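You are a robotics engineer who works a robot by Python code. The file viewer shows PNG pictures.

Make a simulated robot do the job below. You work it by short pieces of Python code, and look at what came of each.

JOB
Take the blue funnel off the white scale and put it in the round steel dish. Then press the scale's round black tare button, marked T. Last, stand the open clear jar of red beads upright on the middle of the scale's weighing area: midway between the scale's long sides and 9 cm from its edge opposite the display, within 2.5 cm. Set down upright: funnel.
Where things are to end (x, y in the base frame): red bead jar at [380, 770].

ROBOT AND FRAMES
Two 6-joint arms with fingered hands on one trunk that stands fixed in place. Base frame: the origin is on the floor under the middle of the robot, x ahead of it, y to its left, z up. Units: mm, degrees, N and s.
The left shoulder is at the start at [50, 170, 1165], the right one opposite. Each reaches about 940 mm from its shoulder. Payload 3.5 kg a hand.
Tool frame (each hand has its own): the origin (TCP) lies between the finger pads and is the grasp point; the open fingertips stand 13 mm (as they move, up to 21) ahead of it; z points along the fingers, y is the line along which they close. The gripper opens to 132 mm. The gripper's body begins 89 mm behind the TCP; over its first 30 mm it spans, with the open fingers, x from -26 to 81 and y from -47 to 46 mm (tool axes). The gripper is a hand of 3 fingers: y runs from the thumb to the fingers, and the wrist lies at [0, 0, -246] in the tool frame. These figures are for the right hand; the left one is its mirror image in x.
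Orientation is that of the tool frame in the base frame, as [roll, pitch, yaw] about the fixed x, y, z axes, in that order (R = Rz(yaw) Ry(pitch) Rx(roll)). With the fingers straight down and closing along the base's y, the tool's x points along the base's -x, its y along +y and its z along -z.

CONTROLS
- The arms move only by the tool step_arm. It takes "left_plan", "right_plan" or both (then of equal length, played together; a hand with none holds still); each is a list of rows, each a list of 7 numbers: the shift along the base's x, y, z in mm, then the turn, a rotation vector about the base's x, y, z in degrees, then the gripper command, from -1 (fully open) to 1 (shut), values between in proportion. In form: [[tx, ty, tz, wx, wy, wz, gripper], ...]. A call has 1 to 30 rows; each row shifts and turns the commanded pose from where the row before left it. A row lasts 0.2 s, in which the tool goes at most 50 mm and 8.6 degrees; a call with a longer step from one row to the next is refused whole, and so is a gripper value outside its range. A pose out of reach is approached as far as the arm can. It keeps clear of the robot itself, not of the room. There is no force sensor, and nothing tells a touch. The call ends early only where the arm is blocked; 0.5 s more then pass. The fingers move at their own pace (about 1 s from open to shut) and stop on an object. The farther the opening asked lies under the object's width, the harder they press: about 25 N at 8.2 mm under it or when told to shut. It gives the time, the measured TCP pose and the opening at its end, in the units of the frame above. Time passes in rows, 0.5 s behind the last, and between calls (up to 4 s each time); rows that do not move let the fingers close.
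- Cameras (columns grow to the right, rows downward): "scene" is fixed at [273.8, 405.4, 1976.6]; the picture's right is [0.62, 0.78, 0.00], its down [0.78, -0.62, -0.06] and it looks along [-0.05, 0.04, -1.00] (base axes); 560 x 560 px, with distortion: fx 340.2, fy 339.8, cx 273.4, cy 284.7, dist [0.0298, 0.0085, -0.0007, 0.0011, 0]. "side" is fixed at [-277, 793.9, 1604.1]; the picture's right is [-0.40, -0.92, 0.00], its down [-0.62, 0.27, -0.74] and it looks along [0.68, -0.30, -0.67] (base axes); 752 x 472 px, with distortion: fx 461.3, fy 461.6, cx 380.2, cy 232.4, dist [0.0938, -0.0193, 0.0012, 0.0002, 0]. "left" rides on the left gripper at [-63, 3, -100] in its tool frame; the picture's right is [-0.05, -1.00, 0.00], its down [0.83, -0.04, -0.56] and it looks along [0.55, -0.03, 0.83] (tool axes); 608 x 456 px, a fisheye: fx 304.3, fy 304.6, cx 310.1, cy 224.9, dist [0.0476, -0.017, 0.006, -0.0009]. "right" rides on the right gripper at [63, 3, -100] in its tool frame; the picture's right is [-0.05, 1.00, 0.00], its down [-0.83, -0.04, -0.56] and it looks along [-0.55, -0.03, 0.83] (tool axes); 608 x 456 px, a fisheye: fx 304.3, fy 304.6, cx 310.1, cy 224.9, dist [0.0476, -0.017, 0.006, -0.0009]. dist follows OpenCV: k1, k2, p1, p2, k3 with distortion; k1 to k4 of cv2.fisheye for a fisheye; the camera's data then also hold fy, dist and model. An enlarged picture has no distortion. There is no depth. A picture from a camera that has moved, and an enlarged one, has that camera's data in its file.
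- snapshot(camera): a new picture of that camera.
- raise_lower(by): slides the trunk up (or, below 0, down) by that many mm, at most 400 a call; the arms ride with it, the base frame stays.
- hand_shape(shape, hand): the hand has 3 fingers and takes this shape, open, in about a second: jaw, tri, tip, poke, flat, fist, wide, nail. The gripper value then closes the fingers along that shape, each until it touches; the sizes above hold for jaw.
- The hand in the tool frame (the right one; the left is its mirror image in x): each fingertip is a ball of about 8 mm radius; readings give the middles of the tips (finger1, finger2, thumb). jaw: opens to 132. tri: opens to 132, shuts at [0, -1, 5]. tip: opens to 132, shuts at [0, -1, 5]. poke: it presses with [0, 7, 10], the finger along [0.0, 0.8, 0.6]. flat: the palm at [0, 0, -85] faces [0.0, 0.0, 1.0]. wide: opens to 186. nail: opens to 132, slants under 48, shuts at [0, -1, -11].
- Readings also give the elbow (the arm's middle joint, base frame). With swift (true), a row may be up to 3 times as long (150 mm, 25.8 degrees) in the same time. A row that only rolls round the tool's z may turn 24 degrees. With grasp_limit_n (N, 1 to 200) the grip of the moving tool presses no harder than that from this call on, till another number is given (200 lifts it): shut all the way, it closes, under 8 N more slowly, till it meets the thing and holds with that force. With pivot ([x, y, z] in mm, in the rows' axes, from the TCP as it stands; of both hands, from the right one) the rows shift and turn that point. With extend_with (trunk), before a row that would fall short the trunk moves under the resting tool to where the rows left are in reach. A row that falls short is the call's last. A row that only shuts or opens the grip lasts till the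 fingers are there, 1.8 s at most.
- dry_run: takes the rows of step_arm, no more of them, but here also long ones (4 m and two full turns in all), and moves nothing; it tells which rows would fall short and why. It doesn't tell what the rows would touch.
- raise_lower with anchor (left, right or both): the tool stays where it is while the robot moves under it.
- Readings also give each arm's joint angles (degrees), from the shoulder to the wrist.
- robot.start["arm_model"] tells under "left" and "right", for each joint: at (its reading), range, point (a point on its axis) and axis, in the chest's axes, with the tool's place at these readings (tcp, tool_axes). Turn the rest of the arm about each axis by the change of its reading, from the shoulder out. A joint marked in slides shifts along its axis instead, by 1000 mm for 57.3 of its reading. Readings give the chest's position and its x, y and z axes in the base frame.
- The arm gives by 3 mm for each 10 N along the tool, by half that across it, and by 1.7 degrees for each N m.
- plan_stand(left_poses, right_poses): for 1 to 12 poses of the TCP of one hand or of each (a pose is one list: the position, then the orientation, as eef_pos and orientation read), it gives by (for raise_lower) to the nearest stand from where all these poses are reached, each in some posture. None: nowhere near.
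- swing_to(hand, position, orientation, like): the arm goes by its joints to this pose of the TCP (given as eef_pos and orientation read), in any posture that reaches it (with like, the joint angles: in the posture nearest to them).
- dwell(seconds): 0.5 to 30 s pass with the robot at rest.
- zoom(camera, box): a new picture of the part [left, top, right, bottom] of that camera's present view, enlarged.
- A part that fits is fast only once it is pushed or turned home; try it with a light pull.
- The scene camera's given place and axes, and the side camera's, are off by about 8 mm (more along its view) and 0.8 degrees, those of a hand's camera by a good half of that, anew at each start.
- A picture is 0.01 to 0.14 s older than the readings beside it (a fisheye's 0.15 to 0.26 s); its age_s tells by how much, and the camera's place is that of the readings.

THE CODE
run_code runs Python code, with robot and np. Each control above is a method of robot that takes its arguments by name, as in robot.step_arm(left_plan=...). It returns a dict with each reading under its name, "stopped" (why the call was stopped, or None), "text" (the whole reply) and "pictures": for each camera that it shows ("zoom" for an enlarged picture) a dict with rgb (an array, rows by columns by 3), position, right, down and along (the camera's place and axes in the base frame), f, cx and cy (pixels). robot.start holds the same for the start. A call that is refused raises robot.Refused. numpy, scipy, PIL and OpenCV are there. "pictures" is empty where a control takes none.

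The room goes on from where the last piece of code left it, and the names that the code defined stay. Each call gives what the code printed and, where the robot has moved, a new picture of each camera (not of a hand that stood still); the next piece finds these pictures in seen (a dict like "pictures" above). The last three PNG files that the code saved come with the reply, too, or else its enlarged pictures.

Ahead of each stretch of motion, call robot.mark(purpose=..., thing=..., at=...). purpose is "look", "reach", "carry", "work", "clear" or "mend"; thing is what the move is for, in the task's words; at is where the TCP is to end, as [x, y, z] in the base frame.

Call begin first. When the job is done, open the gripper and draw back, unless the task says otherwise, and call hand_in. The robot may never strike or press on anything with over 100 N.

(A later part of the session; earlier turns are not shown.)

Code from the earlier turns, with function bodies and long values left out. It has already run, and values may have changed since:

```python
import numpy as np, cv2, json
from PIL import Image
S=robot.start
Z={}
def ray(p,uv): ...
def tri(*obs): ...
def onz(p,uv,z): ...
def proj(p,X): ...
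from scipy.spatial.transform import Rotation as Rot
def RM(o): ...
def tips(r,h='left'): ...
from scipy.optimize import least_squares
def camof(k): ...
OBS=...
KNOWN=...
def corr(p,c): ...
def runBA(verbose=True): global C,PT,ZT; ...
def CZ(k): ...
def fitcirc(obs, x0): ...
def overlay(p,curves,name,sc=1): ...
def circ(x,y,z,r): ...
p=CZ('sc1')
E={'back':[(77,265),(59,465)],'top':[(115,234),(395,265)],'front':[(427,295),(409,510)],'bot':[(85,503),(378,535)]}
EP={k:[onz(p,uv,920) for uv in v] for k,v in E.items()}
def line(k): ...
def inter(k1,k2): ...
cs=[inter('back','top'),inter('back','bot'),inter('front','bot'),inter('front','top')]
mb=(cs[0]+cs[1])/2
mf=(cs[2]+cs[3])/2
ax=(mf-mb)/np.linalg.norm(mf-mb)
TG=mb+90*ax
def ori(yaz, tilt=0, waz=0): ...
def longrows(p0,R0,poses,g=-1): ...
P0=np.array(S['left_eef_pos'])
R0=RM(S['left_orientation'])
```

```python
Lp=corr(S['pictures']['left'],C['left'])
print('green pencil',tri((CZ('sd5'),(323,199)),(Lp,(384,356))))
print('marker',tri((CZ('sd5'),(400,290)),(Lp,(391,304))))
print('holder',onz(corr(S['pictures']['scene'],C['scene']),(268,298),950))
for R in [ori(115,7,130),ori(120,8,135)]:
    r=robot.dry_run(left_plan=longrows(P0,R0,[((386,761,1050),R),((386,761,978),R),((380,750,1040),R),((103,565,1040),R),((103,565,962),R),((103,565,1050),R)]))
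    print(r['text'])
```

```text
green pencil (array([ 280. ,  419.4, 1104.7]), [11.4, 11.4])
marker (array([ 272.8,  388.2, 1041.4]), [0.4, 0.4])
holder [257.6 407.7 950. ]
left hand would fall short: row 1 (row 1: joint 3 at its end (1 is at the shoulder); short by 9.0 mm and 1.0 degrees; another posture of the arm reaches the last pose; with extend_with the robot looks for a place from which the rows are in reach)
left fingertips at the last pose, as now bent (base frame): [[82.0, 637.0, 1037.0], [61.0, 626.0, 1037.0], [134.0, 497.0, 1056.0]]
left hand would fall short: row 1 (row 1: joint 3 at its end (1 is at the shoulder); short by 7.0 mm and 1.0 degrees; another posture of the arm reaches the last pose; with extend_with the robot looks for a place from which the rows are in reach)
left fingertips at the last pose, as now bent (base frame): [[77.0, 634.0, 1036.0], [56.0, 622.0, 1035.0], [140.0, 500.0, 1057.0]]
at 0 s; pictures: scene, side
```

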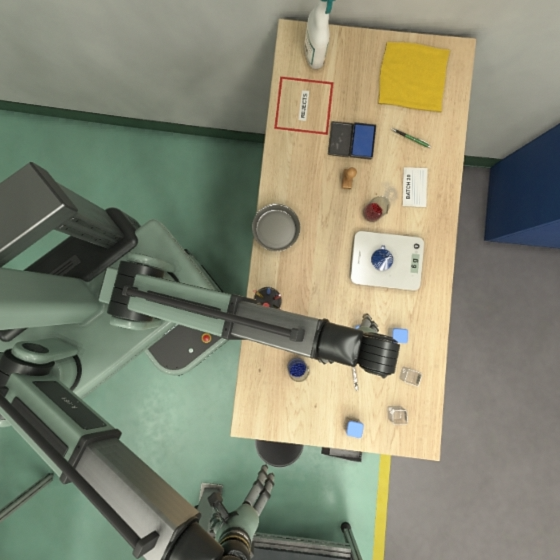

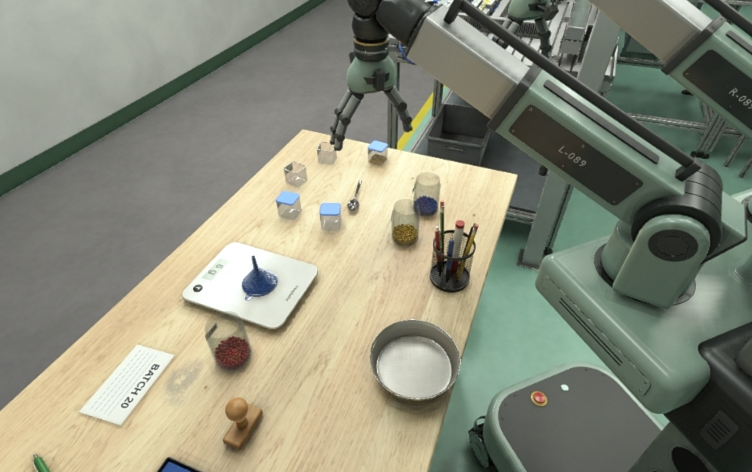

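```python
from scipy.spatial.transform import Slerp
CP,CR,CG=P0.copy(),R0.copy(),-1.0   # commanded pose
def gw(w,full=132): return float(np.clip(1-2*w/full,-1,1))
def bez(ctrl,t):
    c=[np.array(a,float) for a in ctrl]
    while len(c)>1:c=[(1-t)*a+t*b for a,b in zip(c[:-1],c[1:])]
    return c[0]
def path(ctrl,R1=None,g1=None,n=10,rspan=(0,1),gspan=(0,1),start=None,ease=(.3,.35)):
    p0,Ra,g0=start or (CP,CR,CG)
    R1=Ra if R1 is None else R1;g1=g0 if g1 is None else g1
    ts=np.linspace(0,1,400);pts=np.array([bez([p0]+list(ctrl),t) for t in ts])
    L=np.r_[0,np.cumsum(np.linalg.norm(np.diff(pts,axis=0),axis=1))]
    v=np.minimum(1,np.minimum((ts+1e-3)/ease[0],(1-ts+1e-3)/ease[1]));v=np.sin(v*np.pi/2);s=np.cumsum(v);s=(s-s[0])/(s[-1]-s[0])
    sl=Slerp([0,1],Rot.from_matrix([Ra,R1]));out=[]
    for i in range(1,n+1):
        u=np.interp(i/n,ts,s)
        p=np.array([np.interp(u*L[-1],L,pts[:,k]) for k in range(3)])
        ur=np.clip((u-rspan[0])/(rspan[1]-rspan[0]),0,1);ug=np.clip((u-gspan[0])/(gspan[1]-gspan[0]),0,1)
        out.append((p,sl([ur]).as_matrix()[0],g0+(g1-g0)*ug))
    return out
def torows(ps):
    p0,Ra=CP,CR;rows=[]
    for p,R,g in ps:
        rows.append([float(a) for a in [*(p-p0),*Rot.from_matrix(R@Ra.T).as_rotvec(degrees=True),g]]);p0,Ra=p,R
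    return rows
def check(ps):
    rows=np.array(torows(ps));print('rows',len(rows),'max step',np.linalg.norm(rows[:,:3],axis=1).max().round(1),np.linalg.norm(rows[:,3:6],axis=1).max().round(1))
    t=robot.dry_run(left_plan=rows.tolist())['text'];print(t);return 'every row is in reach' in t
def show(r):
    for k in ['stopped','t','left_eef_pos','left_orientation','left_gripper_width','left_shape','left_fingertips','left_joint angles','chest position']: print(k,r.get(k))
def go(ps,**kw):
    global CP,CR,CG,LAST
    r=robot.step_arm(left_plan=torows(ps),**kw);LAST=r
    CP,CR,CG=ps[-1][0].copy(),ps[-1][1].copy(),ps[-1][2]
    show(r);print('cmd',CP.round(1),'err',(np.array(r['left_eef_pos'])-CP).round(1),Rot.from_matrix(RM(r['left_orientation'])@CR.T).as_rotvec(degrees=True).round(2))
    return r
RF=ori(125,9,150)
ps=path([(420,650,1135),(389,752,1085),(385,757,1035)],RF,gw(50),n=11,rspan=(0,.9),gspan=(0,.85))
if check(ps):
    robot.mark(purpose='reach',thing='blue funnel',at=[386,761,978])
    show(robot.hand_shape(shape='tri',hand='left'))
    r=go(ps)
```

```text
rows 11 max step 37.3 4.8
every row is in reach
left fingertips at the last pose, as now bent (base frame): [[353.0, 824.0, 1021.0], [333.0, 810.0, 1019.0], [427.0, 696.0, 1042.0]]
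stopped None
t 0.9
left_eef_pos [456.4, 490.8, 1155.1]
left_orientation [-179.9, 0.0, -180.0]
left_gripper_width 132.0
left_shape tri
left_fingertips [[-11.5, 72.9, 5.0], [11.4, 73.5, 5.3], [0.4, -75.3, 4.0]]
left_joint angles [38.4, 114.6, 0.0, 8.5, 0.0, -114.7, 51.6]
chest position [0.1, 1.7, 1164.4]
stopped None
t 4.5
left_eef_pos [385.7, 756.9, 1036.3]
left_orientation [-171.7, 3.8, -144.9]
left_gripper_width 49.6
left_shape tri
left_fingertips [[-11.6, 33.0, 5.0], [11.9, 32.4, 4.8], [0.1, -34.5, 4.2]]
left_joint angles [63.5, 99.7, 0.0, 15.3, 9.2, -100.2, 62.9]
chest position [-0.1, 2.1, 1164.4]
cmd [ 385.  757. 1035.] err [ 0.7 -0.1  1.3] [-0.1  -0.08 -0.18]
at 5 s; pictures: scene, left, side
```

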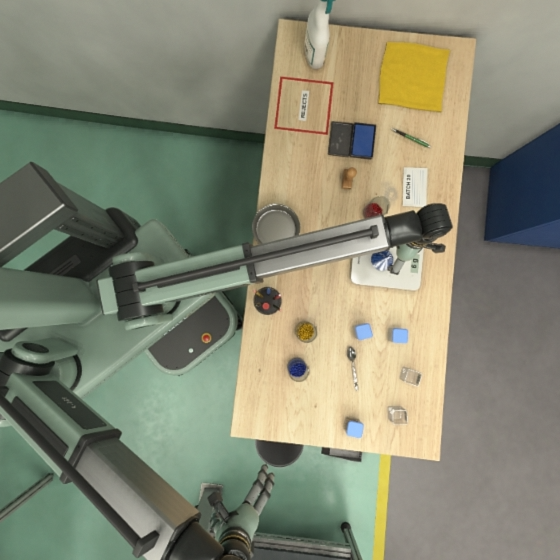

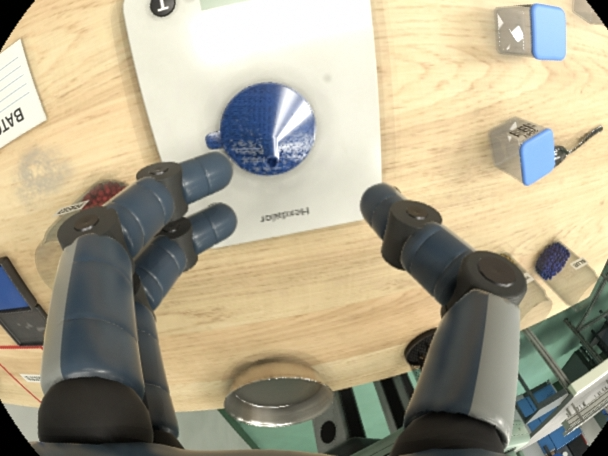

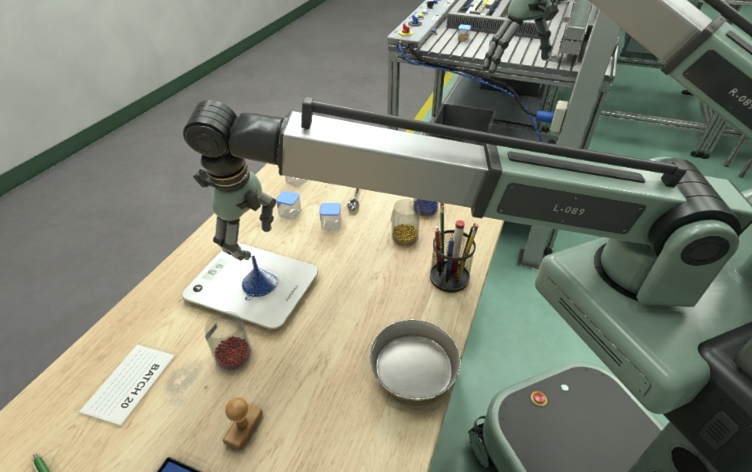

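```python
RA=r
Z['l7']=robot.zoom(camera='left',box=[190,70,410,260])['pictures']['zoom']
Z['sd9']=robot.zoom(camera='side',box=[200,200,320,310])['pictures']['zoom']
Z['l8']=robot.zoom(camera='left',box=[110,0,400,260])['pictures']['zoom']
for k in ['l7','sd9','l8']:
    print(k,[proj(CZ(k),t).round(0) for t in tips(RA)],'spout',proj(CZ(k),PT['spout']).round(0),'T',proj(CZ(k),PT['T']).round(0),'neck',proj(CZ(k),[385.7,761.3,961.9]).round(0),Z[k]['f'])
```

```text
l7 [array([ 89., 333.]), array([112., 464.]), array([517., 419.])] spout [262. 318.] T [-111. -221.] neck [252. 277.] 743.2
sd9 [array([267., 219.]), array([310., 241.]), array([394., 122.])] spout [344. 241.] T [113. 375.] neck [358. 295.] 1987.5
l8 [array([285., 431.]), array([299., 513.]), array([552., 485.])] spout [393. 421.] T [160.  84.] neck [387. 396.] 464.6
at 5 s; pictures: 033_zoom.png, 034_zoom.png, 035_zoom.png
```

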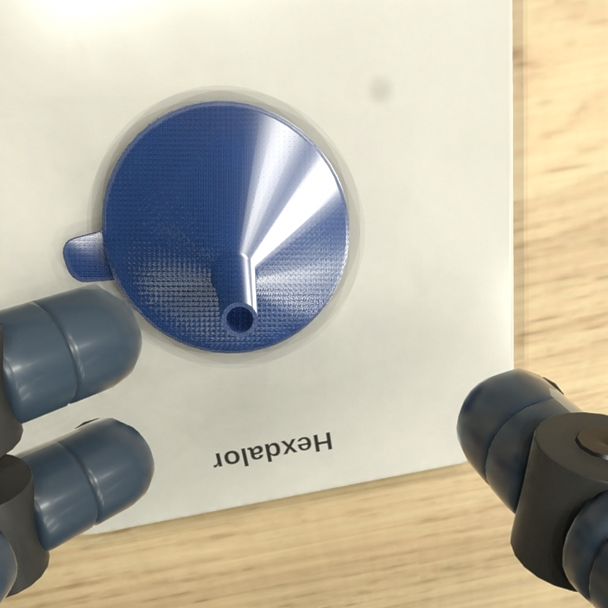

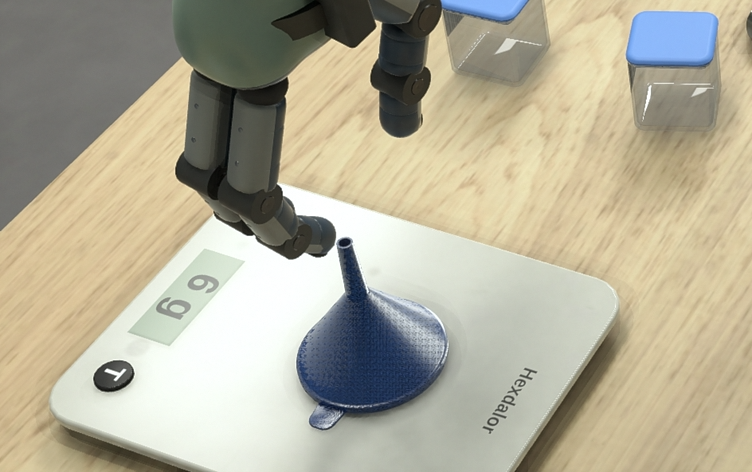

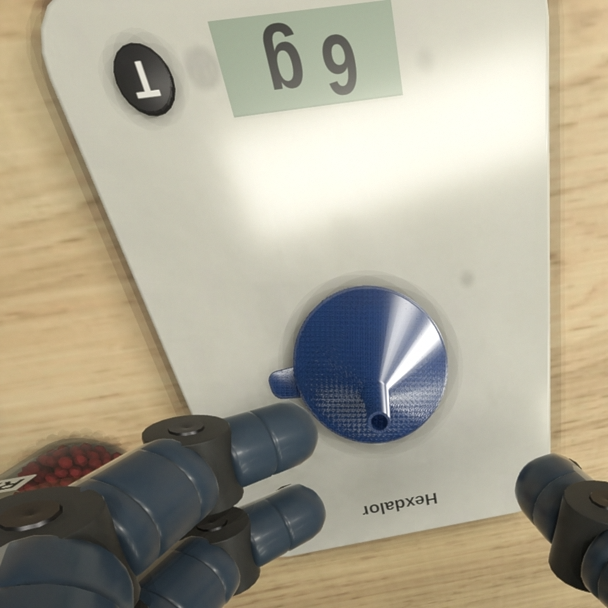

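```python
OBS['spout']+=[('l7',(239,318)),('l8',(379,421)),('sd9',(345,242))]
OBS['T']+=[('l8',(143,78)),('sd9',(114,374))]
OBS['d1']+=[('l8',(234,117)),('sd9',(172,345))]
OBS['d2']+=[('l8',(208,21)),('sd9',(129,332))]
OBS['d3']+=[('sd9',(203,249))]
OBS['d4']+=[('l8',(402,95)),('sd9',(243,260))]
OBS['spot']=[('l7',(380,90)),('l8',(466,278)),('sc1',(257,461)),('l1',(362,342))]
ta=tips(RA)
KNOWN+=[('l7',(91,338),ta[0],.7),('l7',(110,464),ta[1],.7),('l7',(507,420),ta[2],.7),('sd9',(316,236),ta[1],1.),('sd9',(401,117),ta[2],1.)]
runBA()
p=CZ('l7')
d=(PT['spout']-p['position'])@p['along'];print('tip dia',36*d/p['f'])
nk=PT['spout']-[0,0,33];d=(nk-p['position'])@p['along'];print('neck dia',42*d/p['f'],proj(p,nk))
print(fitcirc([(CZ('sc1'),[(161,379),(216,435),(272,380),(216,324)]),(CZ('sd1'),[(349,160),(395,196),(454,150)]),(CZ('l7'),[(102,228),(226,100),(350,230),(228,353)])],[385,760,920,32]))
```

```text
T sc1 [0.  0.3]; T sd1 [-0.4 -0.4]; T l1 [0.1 0.1]; T l8 [0.2 0.4]; T sd9 [-0.4  0.2]; [419.1 878.  919.4]
spout sc1 [-1.   0.9]; spout sd1 [-0.3  0.1]; spout l1 [0.3 0.5]; spout l3 [-0.5  0.1]; spout l7 [-0.1 -0.3]; spout l8 [-0.2 -0.2]; spout sd9 [-0.4 -0.3]; [384.1 765.2 993.9]
d1 sc1 [-1.2  0.6]; d1 sd1 [-0.2  0.4]; d1 l1 [-1.4 -0.4]; d1 l8 [0.5 0.8]; d1 sd9 [-0.4  0.4]; [428.1 850.8 918.1]
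d2 sc1 [-0.7 -0.2]; d2 sd1 [0. 1.]; d2 l1 [-0.8 -1.5]; d2 l8 [-0.6  1.3]; d2 sd9 [-0.3 -1.1]; [444.1 867.6 920.3]
d3 sc1 [-0.2 -0.2]; d3 sd1 [1.3 0.7]; d3 l1 [-1.1 -0.4]; d3 sd9 [0.1 0.3]; [487.  826.8 918.1]
d4 sc1 [-0.4  0.8]; d4 sd1 [ 1.1 -0.6]; d4 l1 [-1.   0.8]; d4 l8 [-0.7 -1.2]; d4 sd9 [0.8 1.4]; [471.3 809.7 916.7]
card1 sc1 [-0.3  0.2]; card1 sd1 [-0.2 -0.1]; card1 l1 [-0.2  0.2]; [293.  934.6 901.1]
card2 sc1 [-0.7 -0.8]; card2 sd1 [-0.8 -0.4]; card2 l1 [ 0.7 -1.3]; [341.9 991.7 902. ]
k1 sc5 [-0.7  0.8]; k1 sd5 [-0.2  0.3]; k1 l6 [-0.6 -0.1]; k1 r1 [0.2 0.1]; [415.6 244.8 901.5]
k2 sc5 [-0.5 -0.2]; k2 sd5 [0.2 0.2]; k2 l6 [-0.5  0.4]; k2 r1 [-0.   1.5]; [611.1 312.8 901.6]
c1 sc5 [0.3 0.2]; c1 sd5 [-0.6 -0.1]; c1 l6 [0.8 0.7]; c1 r1 [ 0.2 -0.5]; [516.4  49.1 900.5]
c2 sc6 [-0.1 -0.2]; c2 sd4 [-0.  -0.5]; [973.4 507.5 901.1]
spoonend sc6 [0.1 0. ]; spoonend sd4 [0.6 0.6]; spoonend r1 [0.3 0.6]; [653.5 445.1 903.1]
spoontip sd4 [ 1.1 -1.2]; spoontip r1 [-0.9 -1.7]; spoontip l5 [-2.1 -0.9]; [533.1 512.4 910.9]
lid1 sc6 [-0.7  0.1]; lid1 sd4 [-0.7 -0.1]; [719.9 366.8 952.6]
lid2 sd4 [-0.3 -0.1]; lid2 l5 [0.2 0.1]; [518.4 570.5 948.9]
lid3 sd4 [-0.3 -0.1]; lid3 sc3 [-0.3  0.1]; [592.8 649.4 952.1]
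spot l7 [ 1.3 -0.8]; spot l8 [ 1.6 -0.5]; spot sc1 [ 6.5 -2.1]; spot l1 [4.7 3.1]; [439.1 754.8 934.5]
known sd3 [ 1.1 -0.3]
known sd3 [0.1 0. ]
known sd3 [ 0.1 -0. ]
known sc4 [ 0.7 -0.9]
known sc4 [-1.  -0.3]
known l3 [ 0.5 -0.4]
known l3 [-0.4 -0.2]
known l4 [-0.4  0.6]
known l7 [-0.7 -0.6]
known l7 [-0.2 -0.1]
known l7 [0.8 0.1]
known sd9 [ 0.4 -0.9]
known sd9 [-0.5 -0.1]
{'scene': array([  4.09,   1.96, -14.5 ,  -0.31,   0.21,   0.31]), 'side': array([ 3.48, -4.24, -9.4 ,  0.5 , -0.14, -0.34]), 'left': array([ 6.44,  2.81,  1.22, -0.41,  0.22,  0.31]), 'right': array([-1.61, -1.7 ,  7.62, -0.27, -0.44, -0.47])} 901.2997033394762 [1.  0.7 0.7 1.  0.5 0.4 0.7] 122.61319069128031
tip dia 7.265881393752325
neck dia 10.060714350413134 [232.71744319 271.61065579]
(array([383.5, 764.9, 921.4,  34.8]), array([-1.2, -0.3,  0.4, -0.1, -0.3,  0.8,  0. , -0.5, -0.1,  0.7,  0.6]))
at 5 s; pictures: none, as the robot has not moved
```

```python
del OBS['spot']
runBA()
fr=fitcirc([(CZ('sc1'),[(161,379),(216,435),(272,380),(216,324)]),(CZ('sd1'),[(349,160),(395,196),(454,150)]),(CZ('l7'),[(102,228),(226,100),(350,230),(228,353)])],[385,760,920,32]);print(fr)
print('local',tri((CZ('l7'),(239,318)),(CZ('sd9'),(345,242))))
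Z['l9']=robot.zoom(camera='left',box=[210,335,350,445])['pictures']['zoom']
```

```text
T sc1 [0.6 0.1]; T sd1 [-0.5 -0.4]; T l1 [0.4 0.5]; T l8 [0.7 0.2]; T sd9 [-0.5  0.2]; [419.5 877.8 919.5]
spout sc1 [-0.2  0.3]; spout sd1 [-0.3  0.2]; spout l1 [0.6 0.8]; spout l3 [-0.3  0.4]; spout l7 [ 0.3 -0.5]; spout l8 [ 0.2 -0.4]; spout sd9 [-0.4 -0.2]; [384.4 765.1 993.9]
d1 sc1 [-0.6  0.4]; d1 sd1 [-0.3  0.4]; d1 l1 [-1.1 -0.1]; d1 l8 [0.9 0.6]; d1 sd9 [-0.4  0.4]; [428.4 850.7 918.2]
d2 sc1 [-0.1 -0.4]; d2 sd1 [-0.   0.9]; d2 l1 [-0.4 -1.2]; d2 l8 [-0.1  1.2]; d2 sd9 [-0.3 -1.1]; [444.5 867.4 920.5]
d3 sc1 [ 0.4 -0.3]; d3 sd1 [1.3 0.5]; d3 l1 [-0.7 -0.2]; d3 sd9 [0.1 0.2]; [487.5 826.6 918.1]
d4 sc1 [0.2 0.5]; d4 sd1 [ 1.1 -0.6]; d4 l1 [-0.5  1.1]; d4 l8 [-0.3 -1.3]; d4 sd9 [0.8 1.4]; [471.6 809.6 916.7]
card1 sc1 [0.3 0.2]; card1 sd1 [-0.1 -0.1]; card1 l1 [0.2 0.4]; [293.6 934.5 901. ]
card2 sc1 [-0.2 -0.7]; card2 sd1 [-0.8 -0.4]; card2 l1 [ 1.  -1.1]; [342.6 991.6 901.9]
k1 sc5 [-0.5  0.5]; k1 sd5 [-0.2  0.3]; k1 l6 [-0.3 -0. ]; k1 r1 [0.2 0.1]; [415.7 244.8 901.2]
k2 sc5 [-0.3 -0.2]; k2 sd5 [0.2 0.1]; k2 l6 [-0.4  0.7]; k2 r1 [-0.1  1.5]; [611.1 312.5 901.3]
c1 sc5 [0.1 0.2]; c1 sd5 [-0.8 -0.2]; c1 l6 [0.8 0.7]; c1 r1 [ 0.3 -0.6]; [516.2  49.2 900.3]
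c2 sc6 [-0.  -0.2]; c2 sd4 [ 0.  -0.4]; [972.9 506.9 900.9]
spoonend sc6 [ 0.3 -0. ]; spoonend sd4 [0.7 0.6]; spoonend r1 [0.3 0.5]; [653.5 444.7 902.9]
spoontip sd4 [ 1.  -1.1]; spoontip r1 [-0.8 -1.6]; spoontip l5 [-1.9 -0.8]; [533.4 512.4 910.6]
lid1 sc6 [-0.5  0.1]; lid1 sd4 [-0.5 -0.1]; [719.7 366.3 952.3]
lid2 sd4 [-0.5 -0.1]; lid2 l5 [0.4 0.1]; [518.6 570.5 948.8]
lid3 sd4 [-0. -0.]; lid3 sc3 [-0.  0.]; [593.1 648.9 951.7]
known sd3 [ 1.1 -0.3]
known sd3 [ 0.1 -0. ]
known sd3 [ 0.2 -0.2]
known sc4 [ 1.5 -1.1]
known sc4 [-0.2 -0.4]
known l3 [ 0.6 -0.4]
known l3 [-0.3 -0.2]
known l4 [-0.   0.6]
known l7 [-0.5 -0.6]
known l7 [-0.  -0.1]
known l7 [1.1 0. ]
known sd9 [ 0.5 -0.7]
known sd9 [-0.5  0. ]
{'scene': array([  1.18,   5.12, -13.07,  -0.19,   0.35,   0.29]), 'side': array([ 2.46, -4.41, -8.79,  0.49, -0.08, -0.29]), 'left': array([ 6.3 ,  3.  ,  1.45, -0.32,  0.18,  0.36]), 'right': array([-1.64, -1.93,  8.06, -0.24, -0.46, -0.43])} 901.1040752782137 [1.  0.7 0.7 1.  0.5 0.4 0.7] 50.824154621046446
(array([383.7, 764.8, 921.1,  34.8]), array([-0.7,  0.1,  0. , -0.4, -0.1,  0.5, -0.2,  0. , -0.1,  0.2,  0.6]))
local (array([383.8, 765. , 993.9]), [0.1, 0.1])
at 5 s; pictures: 036_zoom.png
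```

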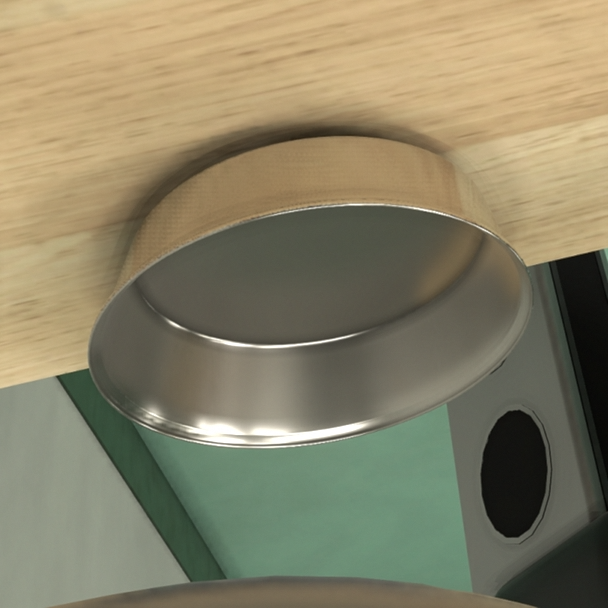

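```python
DR=fitcirc([(CZ('sc2'),[(107,262),(256,116),(406,262),(256,411)]),(CZ('sd2'),[(177,228),(345,80),(536,240),(370,392)]),(CZ('l2'),[(112,300),(300,189),(504,325),(325,438)]),(CZ('l9'),[(89,360),(355,203),(534,295),(260,447)])],[130,530,950,70]);print(DR)
print('floor',fitcirc([(CZ('sc2'),[(132,275),(255,154),(378,275),(255,398)]),(CZ('sd2'),[(204,268),(345,142),(501,280)]),(CZ('l2'),[(330,361),(200,317),(440,334)]),(CZ('l9'),[(270,346),(170,322),(400,322)])],[130,530,905,60]))
RG=ori(125,5,136)
GP=np.array([384.0,765.0,967.3])-RG@np.array([0,3.2,5]);print(GP)
RD=Rot.from_euler('z',-40,degrees=True).as_matrix()@RG
D=np.array([DR[0][0]+1,DR[0][1]+4,952.5])-RD@np.array([0,3.2,5]);print(D)
print(robot.dry_run(left_plan=longrows(CP,CR,[(GP+[0,0,25],RG),(GP,RG),(GP+[-2,-2,20],RG),(GP+[-30,-30,60],RG),(D+[0,0,65],RD),(D,RD)]))['text'])
```

```text
(array([ 98. , 565.1, 944. ,  74.9]), array([-1.5, -0.8,  1.1,  0.3, -0.8, -0.9,  0.3,  0.7, -0.6,  1.2,  0.7,
       -1.1,  0.8, -0.5, -0.5,  1.6]))
floor (array([ 98. , 564.8, 915.7,  63. ]), array([-1. , -0.1,  1.2,  0.8,  0.3, -2.2,  0.5, -1.7, -0.9,  0.1,  0.3,
        1.1,  1.6]))
[385.51337318 762.68973421 972.55474772]
[ 98.67430089 566.3574562  957.75474772]
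every row is in reach
left fingertips at the last pose, as now bent (base frame): [[113.0, 598.0, 951.0], [89.0, 600.0, 950.0], [95.0, 532.0, 957.0]]
at 5 s; pictures: scene, side
```

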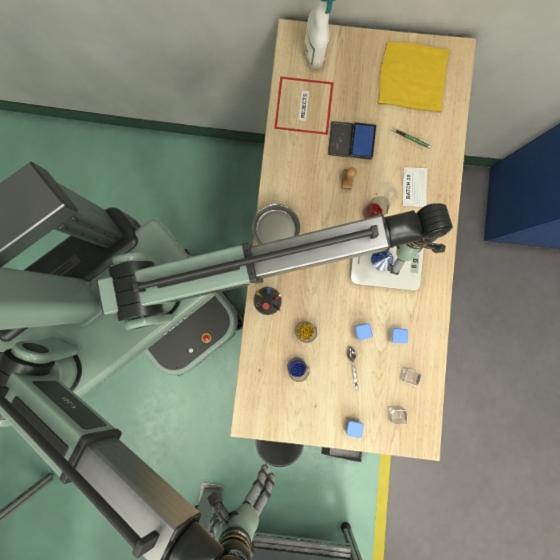

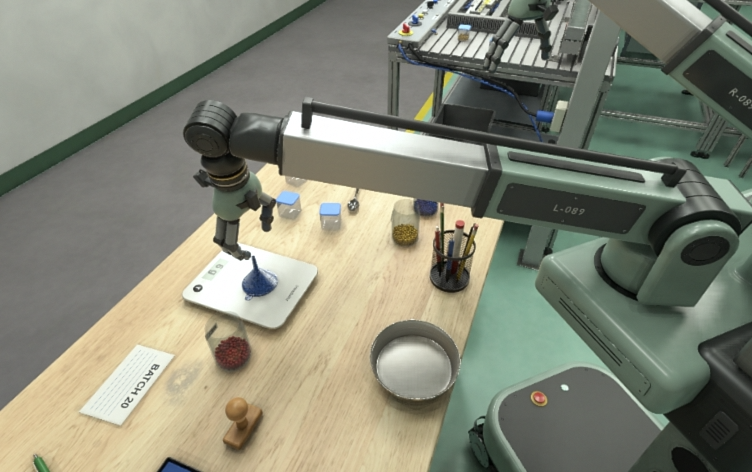

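```python
ps=path([(385.3,762.5,1015),GP-np.array([0.4,0,0.7])],RG,gw(24),n=6,rspan=(0,.6),gspan=(0,.8))
r=go(ps);RB=r
Z['l10']=robot.zoom(camera='left',box=[220,120,380,280])['pictures']['zoom']
Z['sd10']=robot.zoom(camera='side',box=[215,230,305,305])['pictures']['zoom']
for k in ['l10','sd10']:
    print(k,[proj(CZ(k),t).round(0) for t in tips(RB)],'spout',proj(CZ(k),[384,765,994]).round(0),'neck',proj(CZ(k),[384,765,961]).round(0),Z[k]['f'])
Rm=RM(r['left_orientation']);print('spout in tool',Rm.T@(np.array([384,765,967.3])-r['left_eef_pos']))
print('outer foot',fitcirc([(CZ('sd2'),[(250,365),(350,418),(450,400)]),(CZ('l2'),[(305,148),(200,180),(440,195)]),(CZ('l9'),[(345,136),(200,175),(440,155)])],[100,565,905,60]))
```

```text
stopped None
t 6.3
left_eef_pos [384.9, 762.1, 973.0]
left_orientation [-174.9, 0.9, -145.0]
left_gripper_width 23.9
left_shape tri
left_fingertips [[-11.8, 18.8, 5.5], [11.3, 19.3, 4.5], [-0.5, -20.4, 4.1]]
left_joint angles [62.3, 94.5, 0.0, 15.4, 5.0, -96.0, 63.1]
chest position [0.0, 2.1, 1164.4]
cmd [385.1 762.7 971.9] err [-0.2 -0.6  1.1] [-0.19 -0.07 -0.04]
l10 [array([119., 209.]), array([126., 397.]), array([479., 324.])] spout [276. 447.] neck [263. 281.] 1092.2
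sd10 [array([286., 248.]), array([341., 277.]), array([399., 174.])] spout [332. 166.] neck [351. 242.] 2916.3
spout in tool [-0.83648886  3.38823957  5.43416222]
outer foot (array([ 93.8, 562.7, 912.8,  66.6]), array([-1.8,  0.7,  1. ,  2.1,  1. , -2. ,  0.3, -1.1, -0.3]))
at 6 s; pictures: scene, left, side, 040_zoom.png, 041_zoom.png
```

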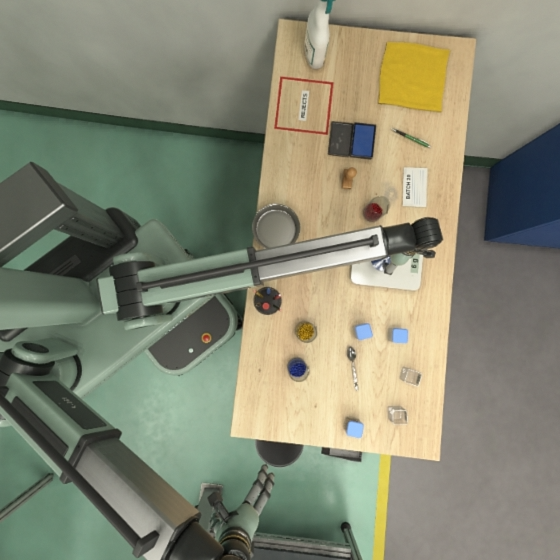

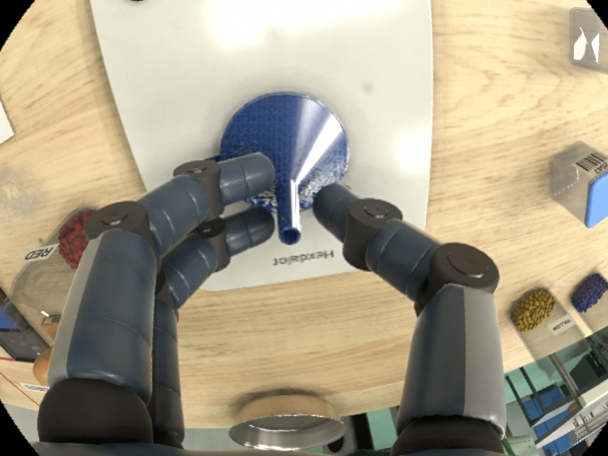

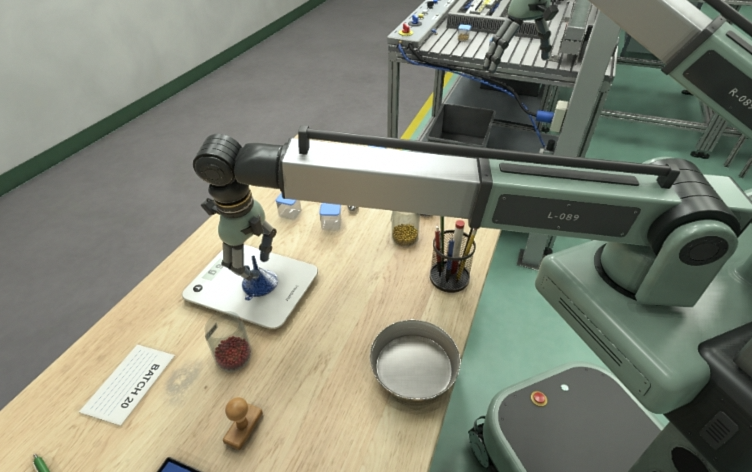

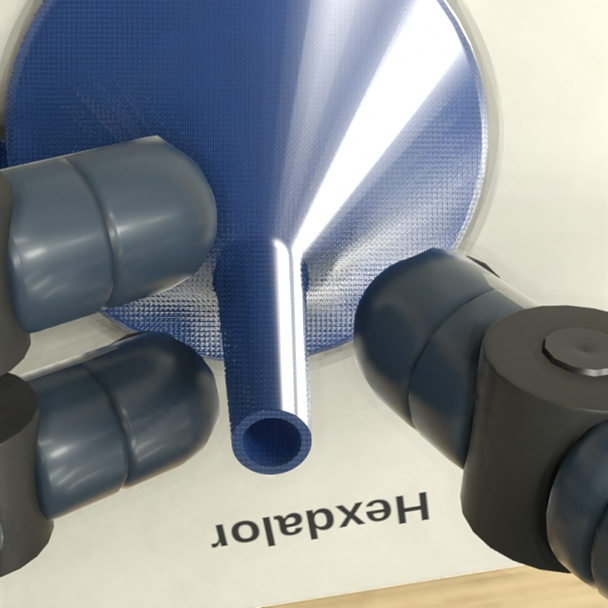

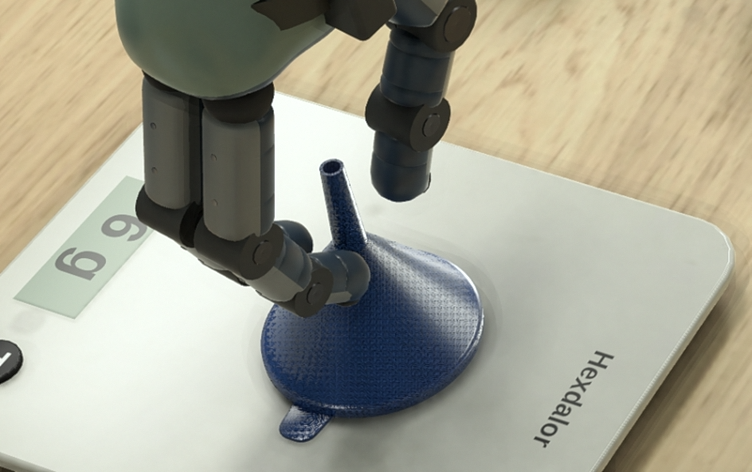

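```python
s=robot.snapshot(camera='left');print(s['text'])
p=CZ('l10')
def sph(X,rad,p):
    d=X-p['position'];d/=np.linalg.norm(d);a=np.cross(d,[1,0,0]);a/=np.linalg.norm(a);b=np.cross(d,a)
    t=np.linspace(0,2*np.pi,40);return X+rad*(np.outer(np.cos(t),a)+np.outer(np.sin(t),b))
overlay(p,[sph(t,8,p) for t in tips(RB)]+[circ(384,765,994,3.6),circ(384,765,961,5),circ(384,765,921,34.8)],'o1.png')
p=CZ('sd10')
overlay(p,[sph(t,8,p) for t in tips(RB)]+[circ(384,765,994,3.6),circ(384,765,961,5),circ(384,765,921,34.8)],'o2.png')
p=CZ('l7')
overlay(p,[sph(t,8,p) for t in tips(RA)]+[circ(384,765,994,3.6),circ(384,765,961,5),circ(384,765,921,34.8)],'o3.png')
```

```text
taken
at 6 s; pictures: o1.png, o2.png, o3.png
```

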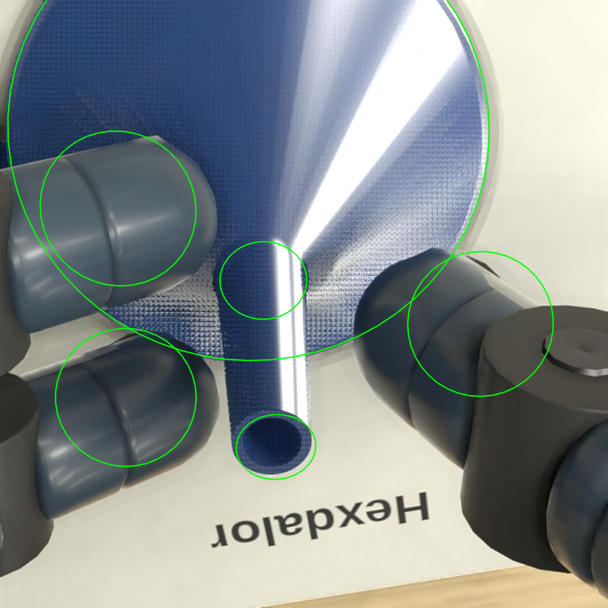

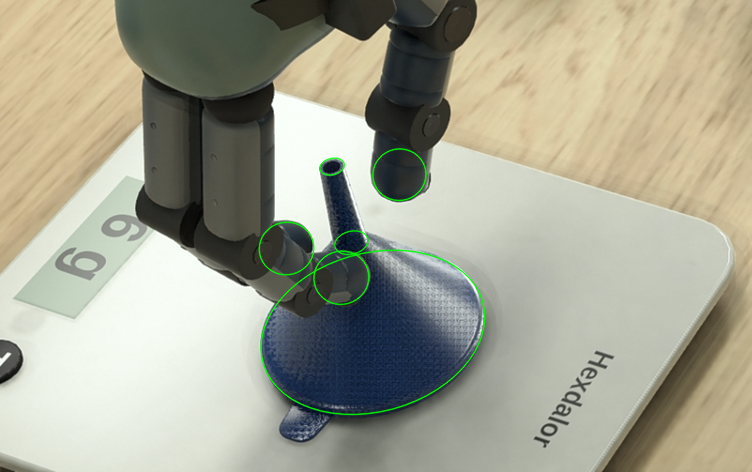

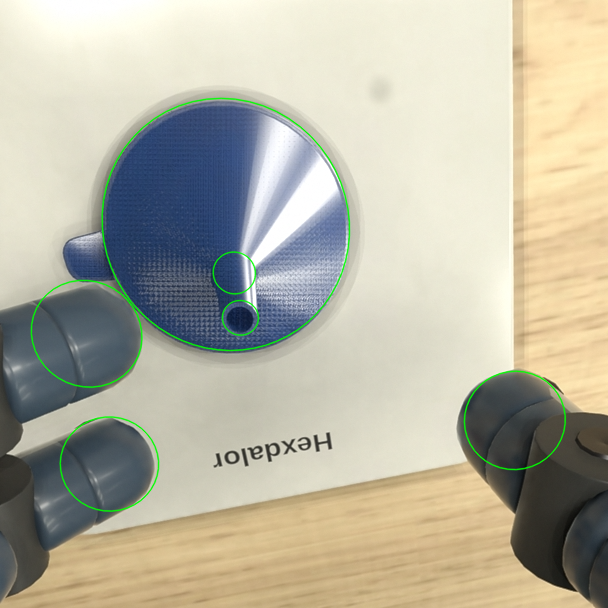

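```python
r=go([(CP.copy(),CR.copy(),1.0)],grasp_limit_n=4);RC=r
print(r['text'])
Z['l11']=robot.zoom(camera='left',box=[220,120,380,280])['pictures']['zoom']
Z['sd11']=robot.zoom(camera='side',box=[215,230,305,305])['pictures']['zoom']
```

```text
stopped None
t 8.0
left_eef_pos [385.6, 763.1, 974.7]
left_orientation [-175.0, 0.9, -145.1]
left_gripper_width 0.0
left_shape tri
left_fingertips [[-11.5, 8.7, 5.5], [11.7, 7.6, 6.1], [0.1, -9.7, 5.1]]
left_joint angles [62.2, 94.6, 0.0, 15.4, 4.9, -96.0, 63.1]
chest position [-0.1, 1.9, 1164.4]
cmd [385.1 762.7 971.9] err [0.5 0.4 2.8] [-0.11 -0.01 -0.14]
t: 8.0
left_eef_pos: [385.6, 763.1, 974.7]
left_orientation: [-175.0, 0.9, -145.1]
left_gripper_width: 0.0
left_shape: tri
left_fingertips: [[-11.5, 8.7, 5.5], [11.7, 7.6, 6.1], [0.1, -9.7, 5.1]]
left_joint angles: [62.2, 94.6, 0.0, 15.4, 4.9, -96.0, 63.1]
left_elbow: [323.8, 690.8, 1211.8]
right_eef_pos: [569.7, 85.0, 1188.0]
right_orientation: [-179.9, 0.0, 179.9]
right_gripper_width: 132.1
right_shape: jaw
right_fingertips: [[11.7, 74.7, 4.3], [-11.5, 73.9, 4.7], [0.0, -74.7, 4.3]]
right_joint angles: [-26.1, 115.1, 0.0, 12.5, 0.0, -115.1, -64.0]
right_elbow: [486.5, 44.0, 1392.2]
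left joints allow a turn about the tool's z of: [230.0, -110.0]
trunk travel left (down, up): [-650.0, 60.0]
chest position: [-0.1, 1.9, 1164.4]
chest axes: [[1.0, 0.0, 0.0001], [0.0, 1.0, -0.0008], [-0.0001, 0.0008, 1.0]]
at 8 s; pictures: scene, left, side, 045_zoom.png, 046_zoom.png
```

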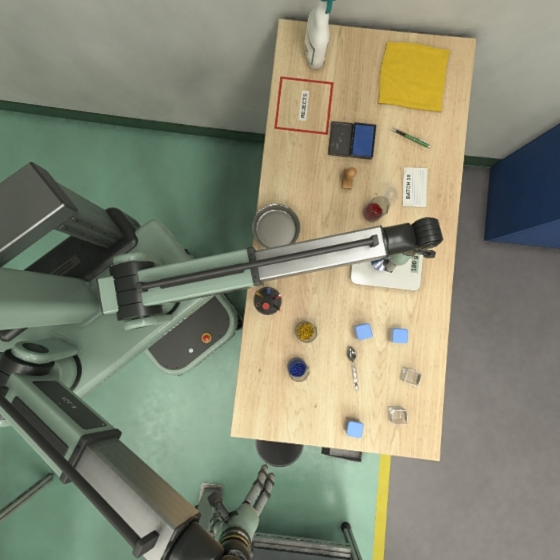

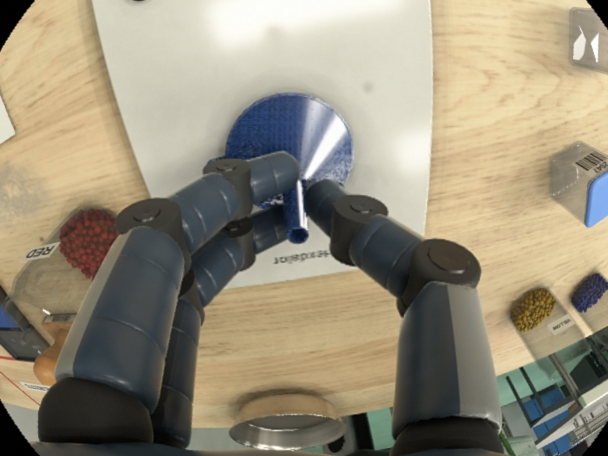

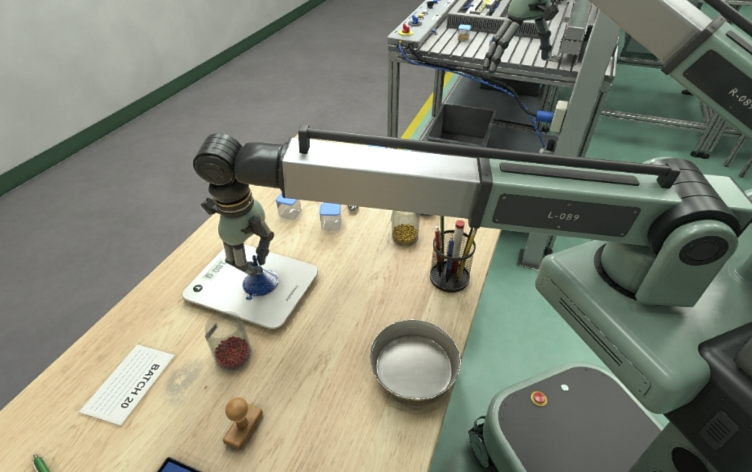

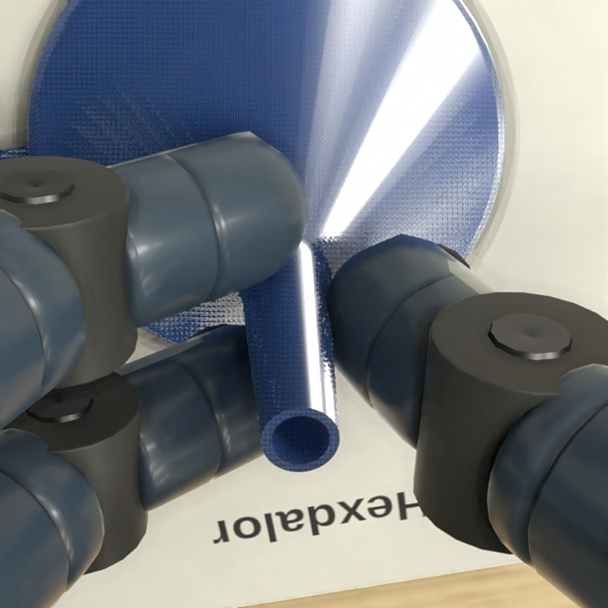

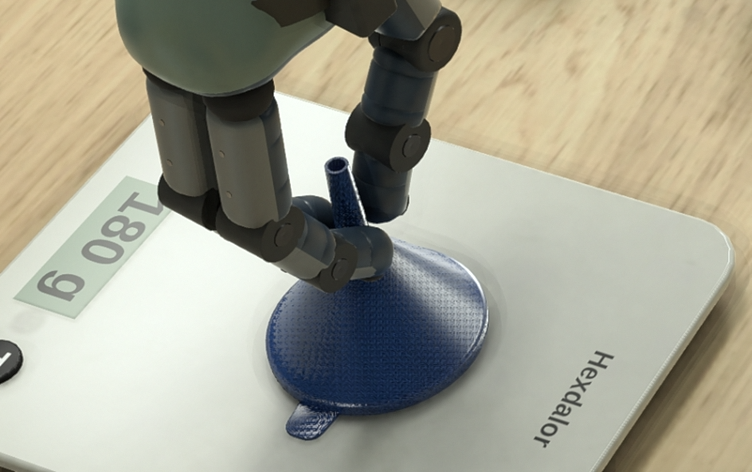

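```python
robot.mark(purpose='carry',thing='blue funnel',at=[99,567,960])
ps=path([CP+[0,0,18],CP+[-8,-8,36]],n=5)
r=go(ps);RE=r
Z['l12']=robot.zoom(camera='left',box=[200,80,400,280])['pictures']['zoom']
Z['sd12']=robot.zoom(camera='side',box=[185,215,320,325])['pictures']['zoom']
```

```text
stopped None
t 9.5
left_eef_pos [374.8, 755.4, 1008.7]
left_orientation [-174.9, 1.0, -145.1]
left_gripper_width 0.5
left_shape tri
left_fingertips [[-11.5, 8.7, 5.5], [12.1, 7.7, 4.8], [0.5, -6.8, 2.6]]
left_joint angles [62.7, 97.6, 0.0, 15.0, 5.0, -99.1, 63.0]
chest position [0.0, 2.1, 1164.4]
cmd [ 377.1  754.7 1007.9] err [-2.3  0.7  0.8] [-0.13 -0.15 -0.14]
at 9 s; pictures: scene, left, side, 049_zoom.png, 050_zoom.png
```

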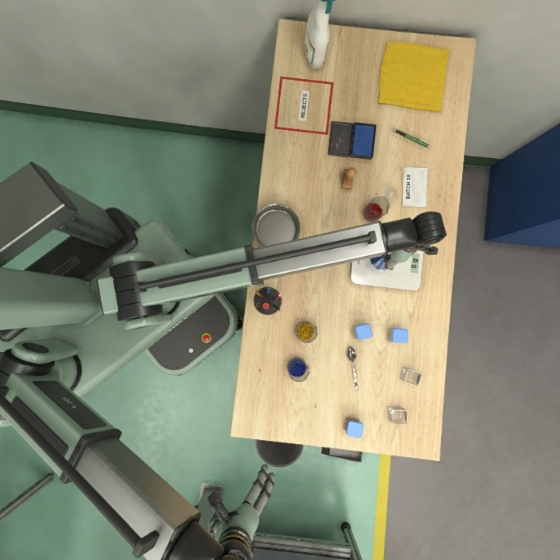

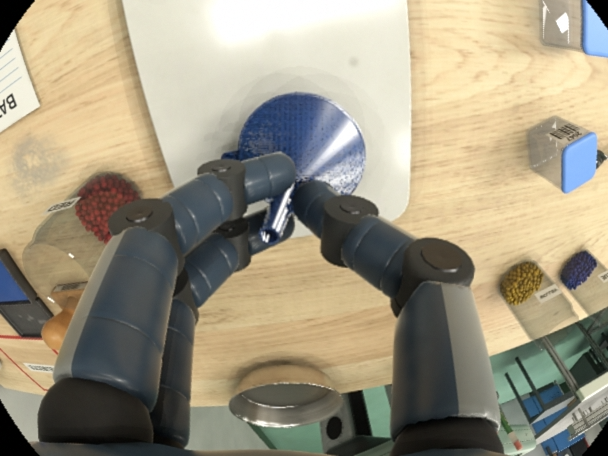

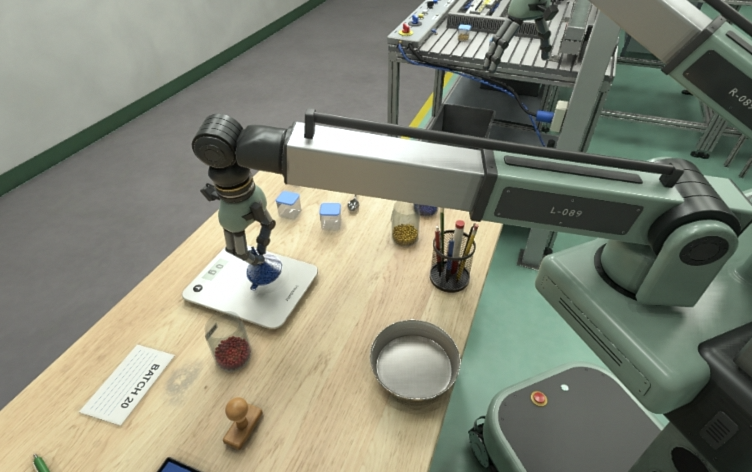

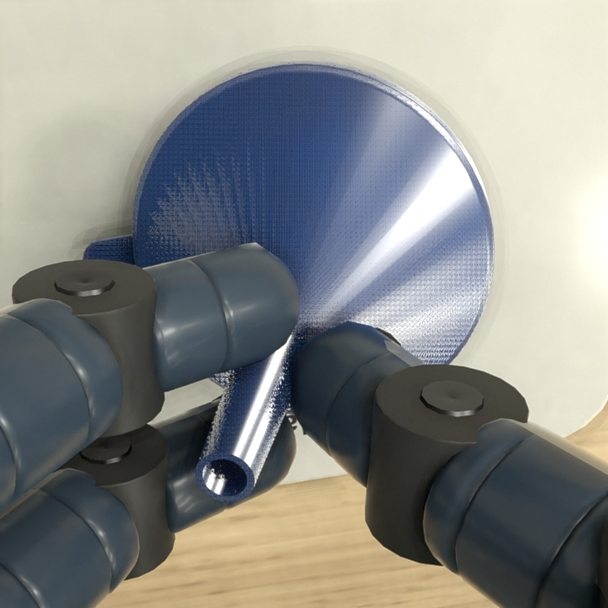

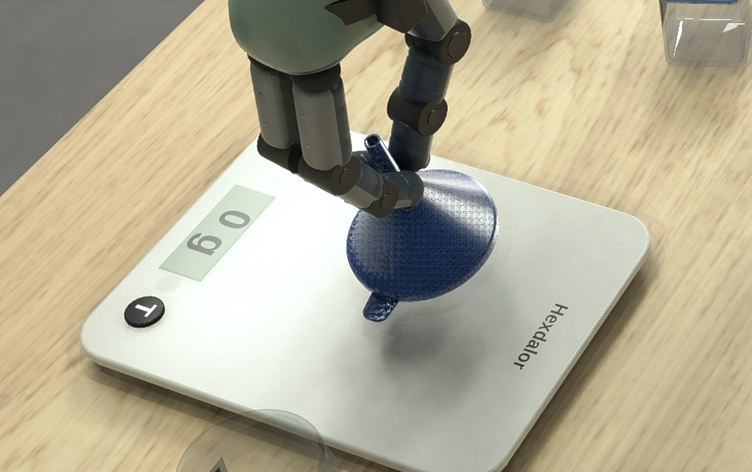

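```python
def fitfunnel(spout_obs,rim_obs,x0):
    def res(x):
        c=x[:3];n=np.array([x[3],x[4],1.]);n/=np.linalg.norm(n);r=[]
        for p,uv in spout_obs:
            X=c+73*n;r+=list((proj(p,X)-uv)*((X-p['position'])@p['along'])/p['f'])
        for p,pts in rim_obs:
            for uv in pts:
                o,d=ray(p,uv);X=o+d*((c-o)@n)/(d@n);r.append(np.linalg.norm(X-c)-34.8)
        return r
    o=least_squares(res,np.r_[x0,0,0]);n=np.array([o.x[3],o.x[4],1.]);n/=np.linalg.norm(n)
    print('rim centre',o.x[:3].round(1),'axis',n.round(3),'tilt',np.degrees(np.arccos(n[2])).round(1),'az',np.degrees(np.arctan2(n[1],n[0])).round(0),np.round(o.fun,1))
    return o.x[:3],n
fc,fn=fitfunnel([(CZ('l12'),(225,476)),(CZ('sd12'),(373,141))],[(CZ('l12'),[(134,225),(310,63),(494,245),(455,362),(190,104),(435,110)]),(CZ('sd12'),[(347,245),(410,298),(497,215),(470,270),(460,172)])],[378,752,958])
Rm=RM(RE['left_orientation']);fct=Rm.T@(fc-RE['left_eef_pos']);fnt=Rm.T@fn;print('tool',fct.round(1),fnt.round(3))
Z['l13']=robot.zoom(camera='left',box=[210,335,360,445])['pictures']['zoom']
Z['sd13']=robot.zoom(camera='side',box=[360,310,470,415])['pictures']['zoom']
```

```text
rim centre [380.3 751.4 957.5] axis [-0.136  0.165  0.977] tilt 12.3 az 129.0 [ 0.   0.4 -0.9 -0.7  0.4 -0.2 -0.5  0.6  0.1  0.2 -0.6 -0.1 -0.1 -1.3
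 -0.2]
tool [-1.4 -1.8 51.6] [-0.     0.125 -0.992]
at 9 s; pictures: 052_zoom.png, 053_zoom.png
```

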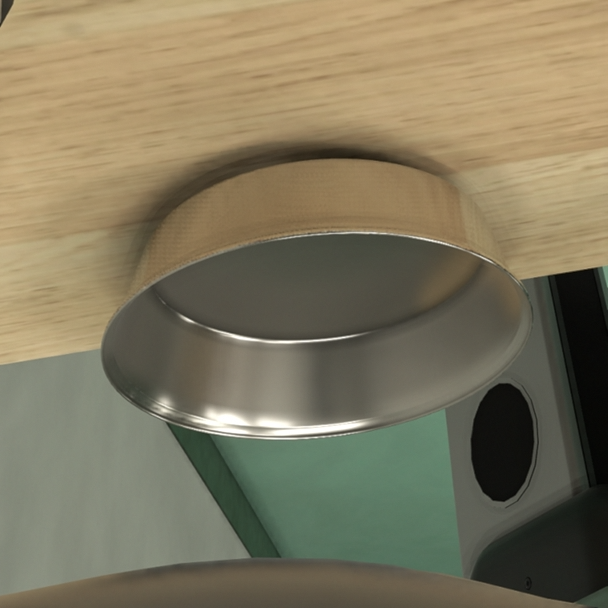

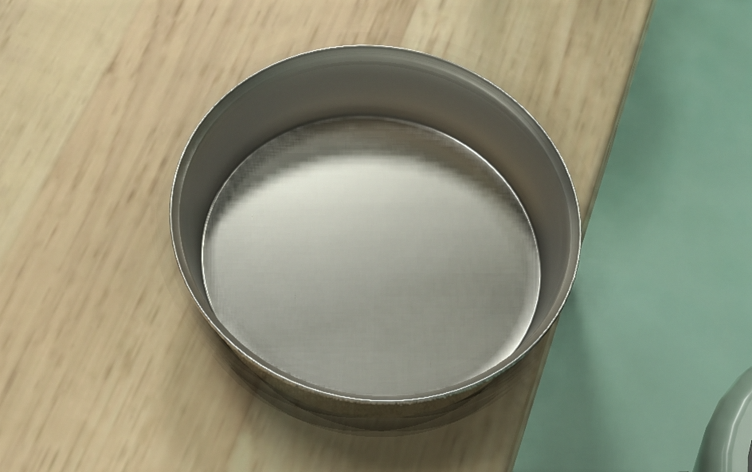

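```python
rim=[(CZ('sc2'),[(107,262),(256,116),(406,262),(256,411)]),(CZ('sd13'),[(170,215),(362,45),(581,230),(385,401)]),(CZ('l2'),[(112,300),(300,189),(504,325),(325,438)]),(CZ('l13'),[(101,352),(345,232),(534,305),(275,438)])]
print(fitcirc(rim,[100,565,944,74]));print(fitcirc(rim[:2],[100,565,944,74]))
fl=[(CZ('sc2'),[(132,275),(255,154),(378,275),(255,398)]),(CZ('sd13'),[(202,255),(360,116),(541,265)]),(CZ('l2'),[(330,361),(200,317),(440,334)]),(CZ('l13'),[(290,341),(190,320),(410,320)])]
print(fitcirc(fl,[100,565,914,63]));print(fitcirc(fl[:2],[100,565,914,63]))
for k,n in [('l13','o1.png'),('sd13','o2.png'),('l2','o3.png')]:
    overlay(CZ(k),[circ(98,565,944,74.7),circ(98,565,915.5,63),circ(98,565,901,63)],n)
```

```text
(array([ 98.4, 565.1, 943.6,  74.9]), array([-1.2, -0.4,  0.9, -0.1, -0.5, -0.7,  0.4,  0.4, -0.6,  0.5,  0.6,
       -0.2,  0.7, -0.4,  0.4,  0.3]))
(array([ 98.6, 565.3, 942.8,  74.8]), array([-0.8, -0. ,  0.8, -0.2, -0.7, -0.1,  0.9,  0.1]))
(array([ 97.9, 565.1, 914.5,  63.3]), array([-1.1, -0.2,  0.9,  0.5, -0.3, -1.2,  0.4, -0.3, -0.1,  1. , -0.1,
        0.2,  0.3]))
(array([ 98.1, 565.3, 912.9,  63.4]), array([-0.9,  0.2,  0.7,  0.1, -0.7, -0.2,  0.8]))
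at 9 s; pictures: o1.png, o2.png, o3.png
```

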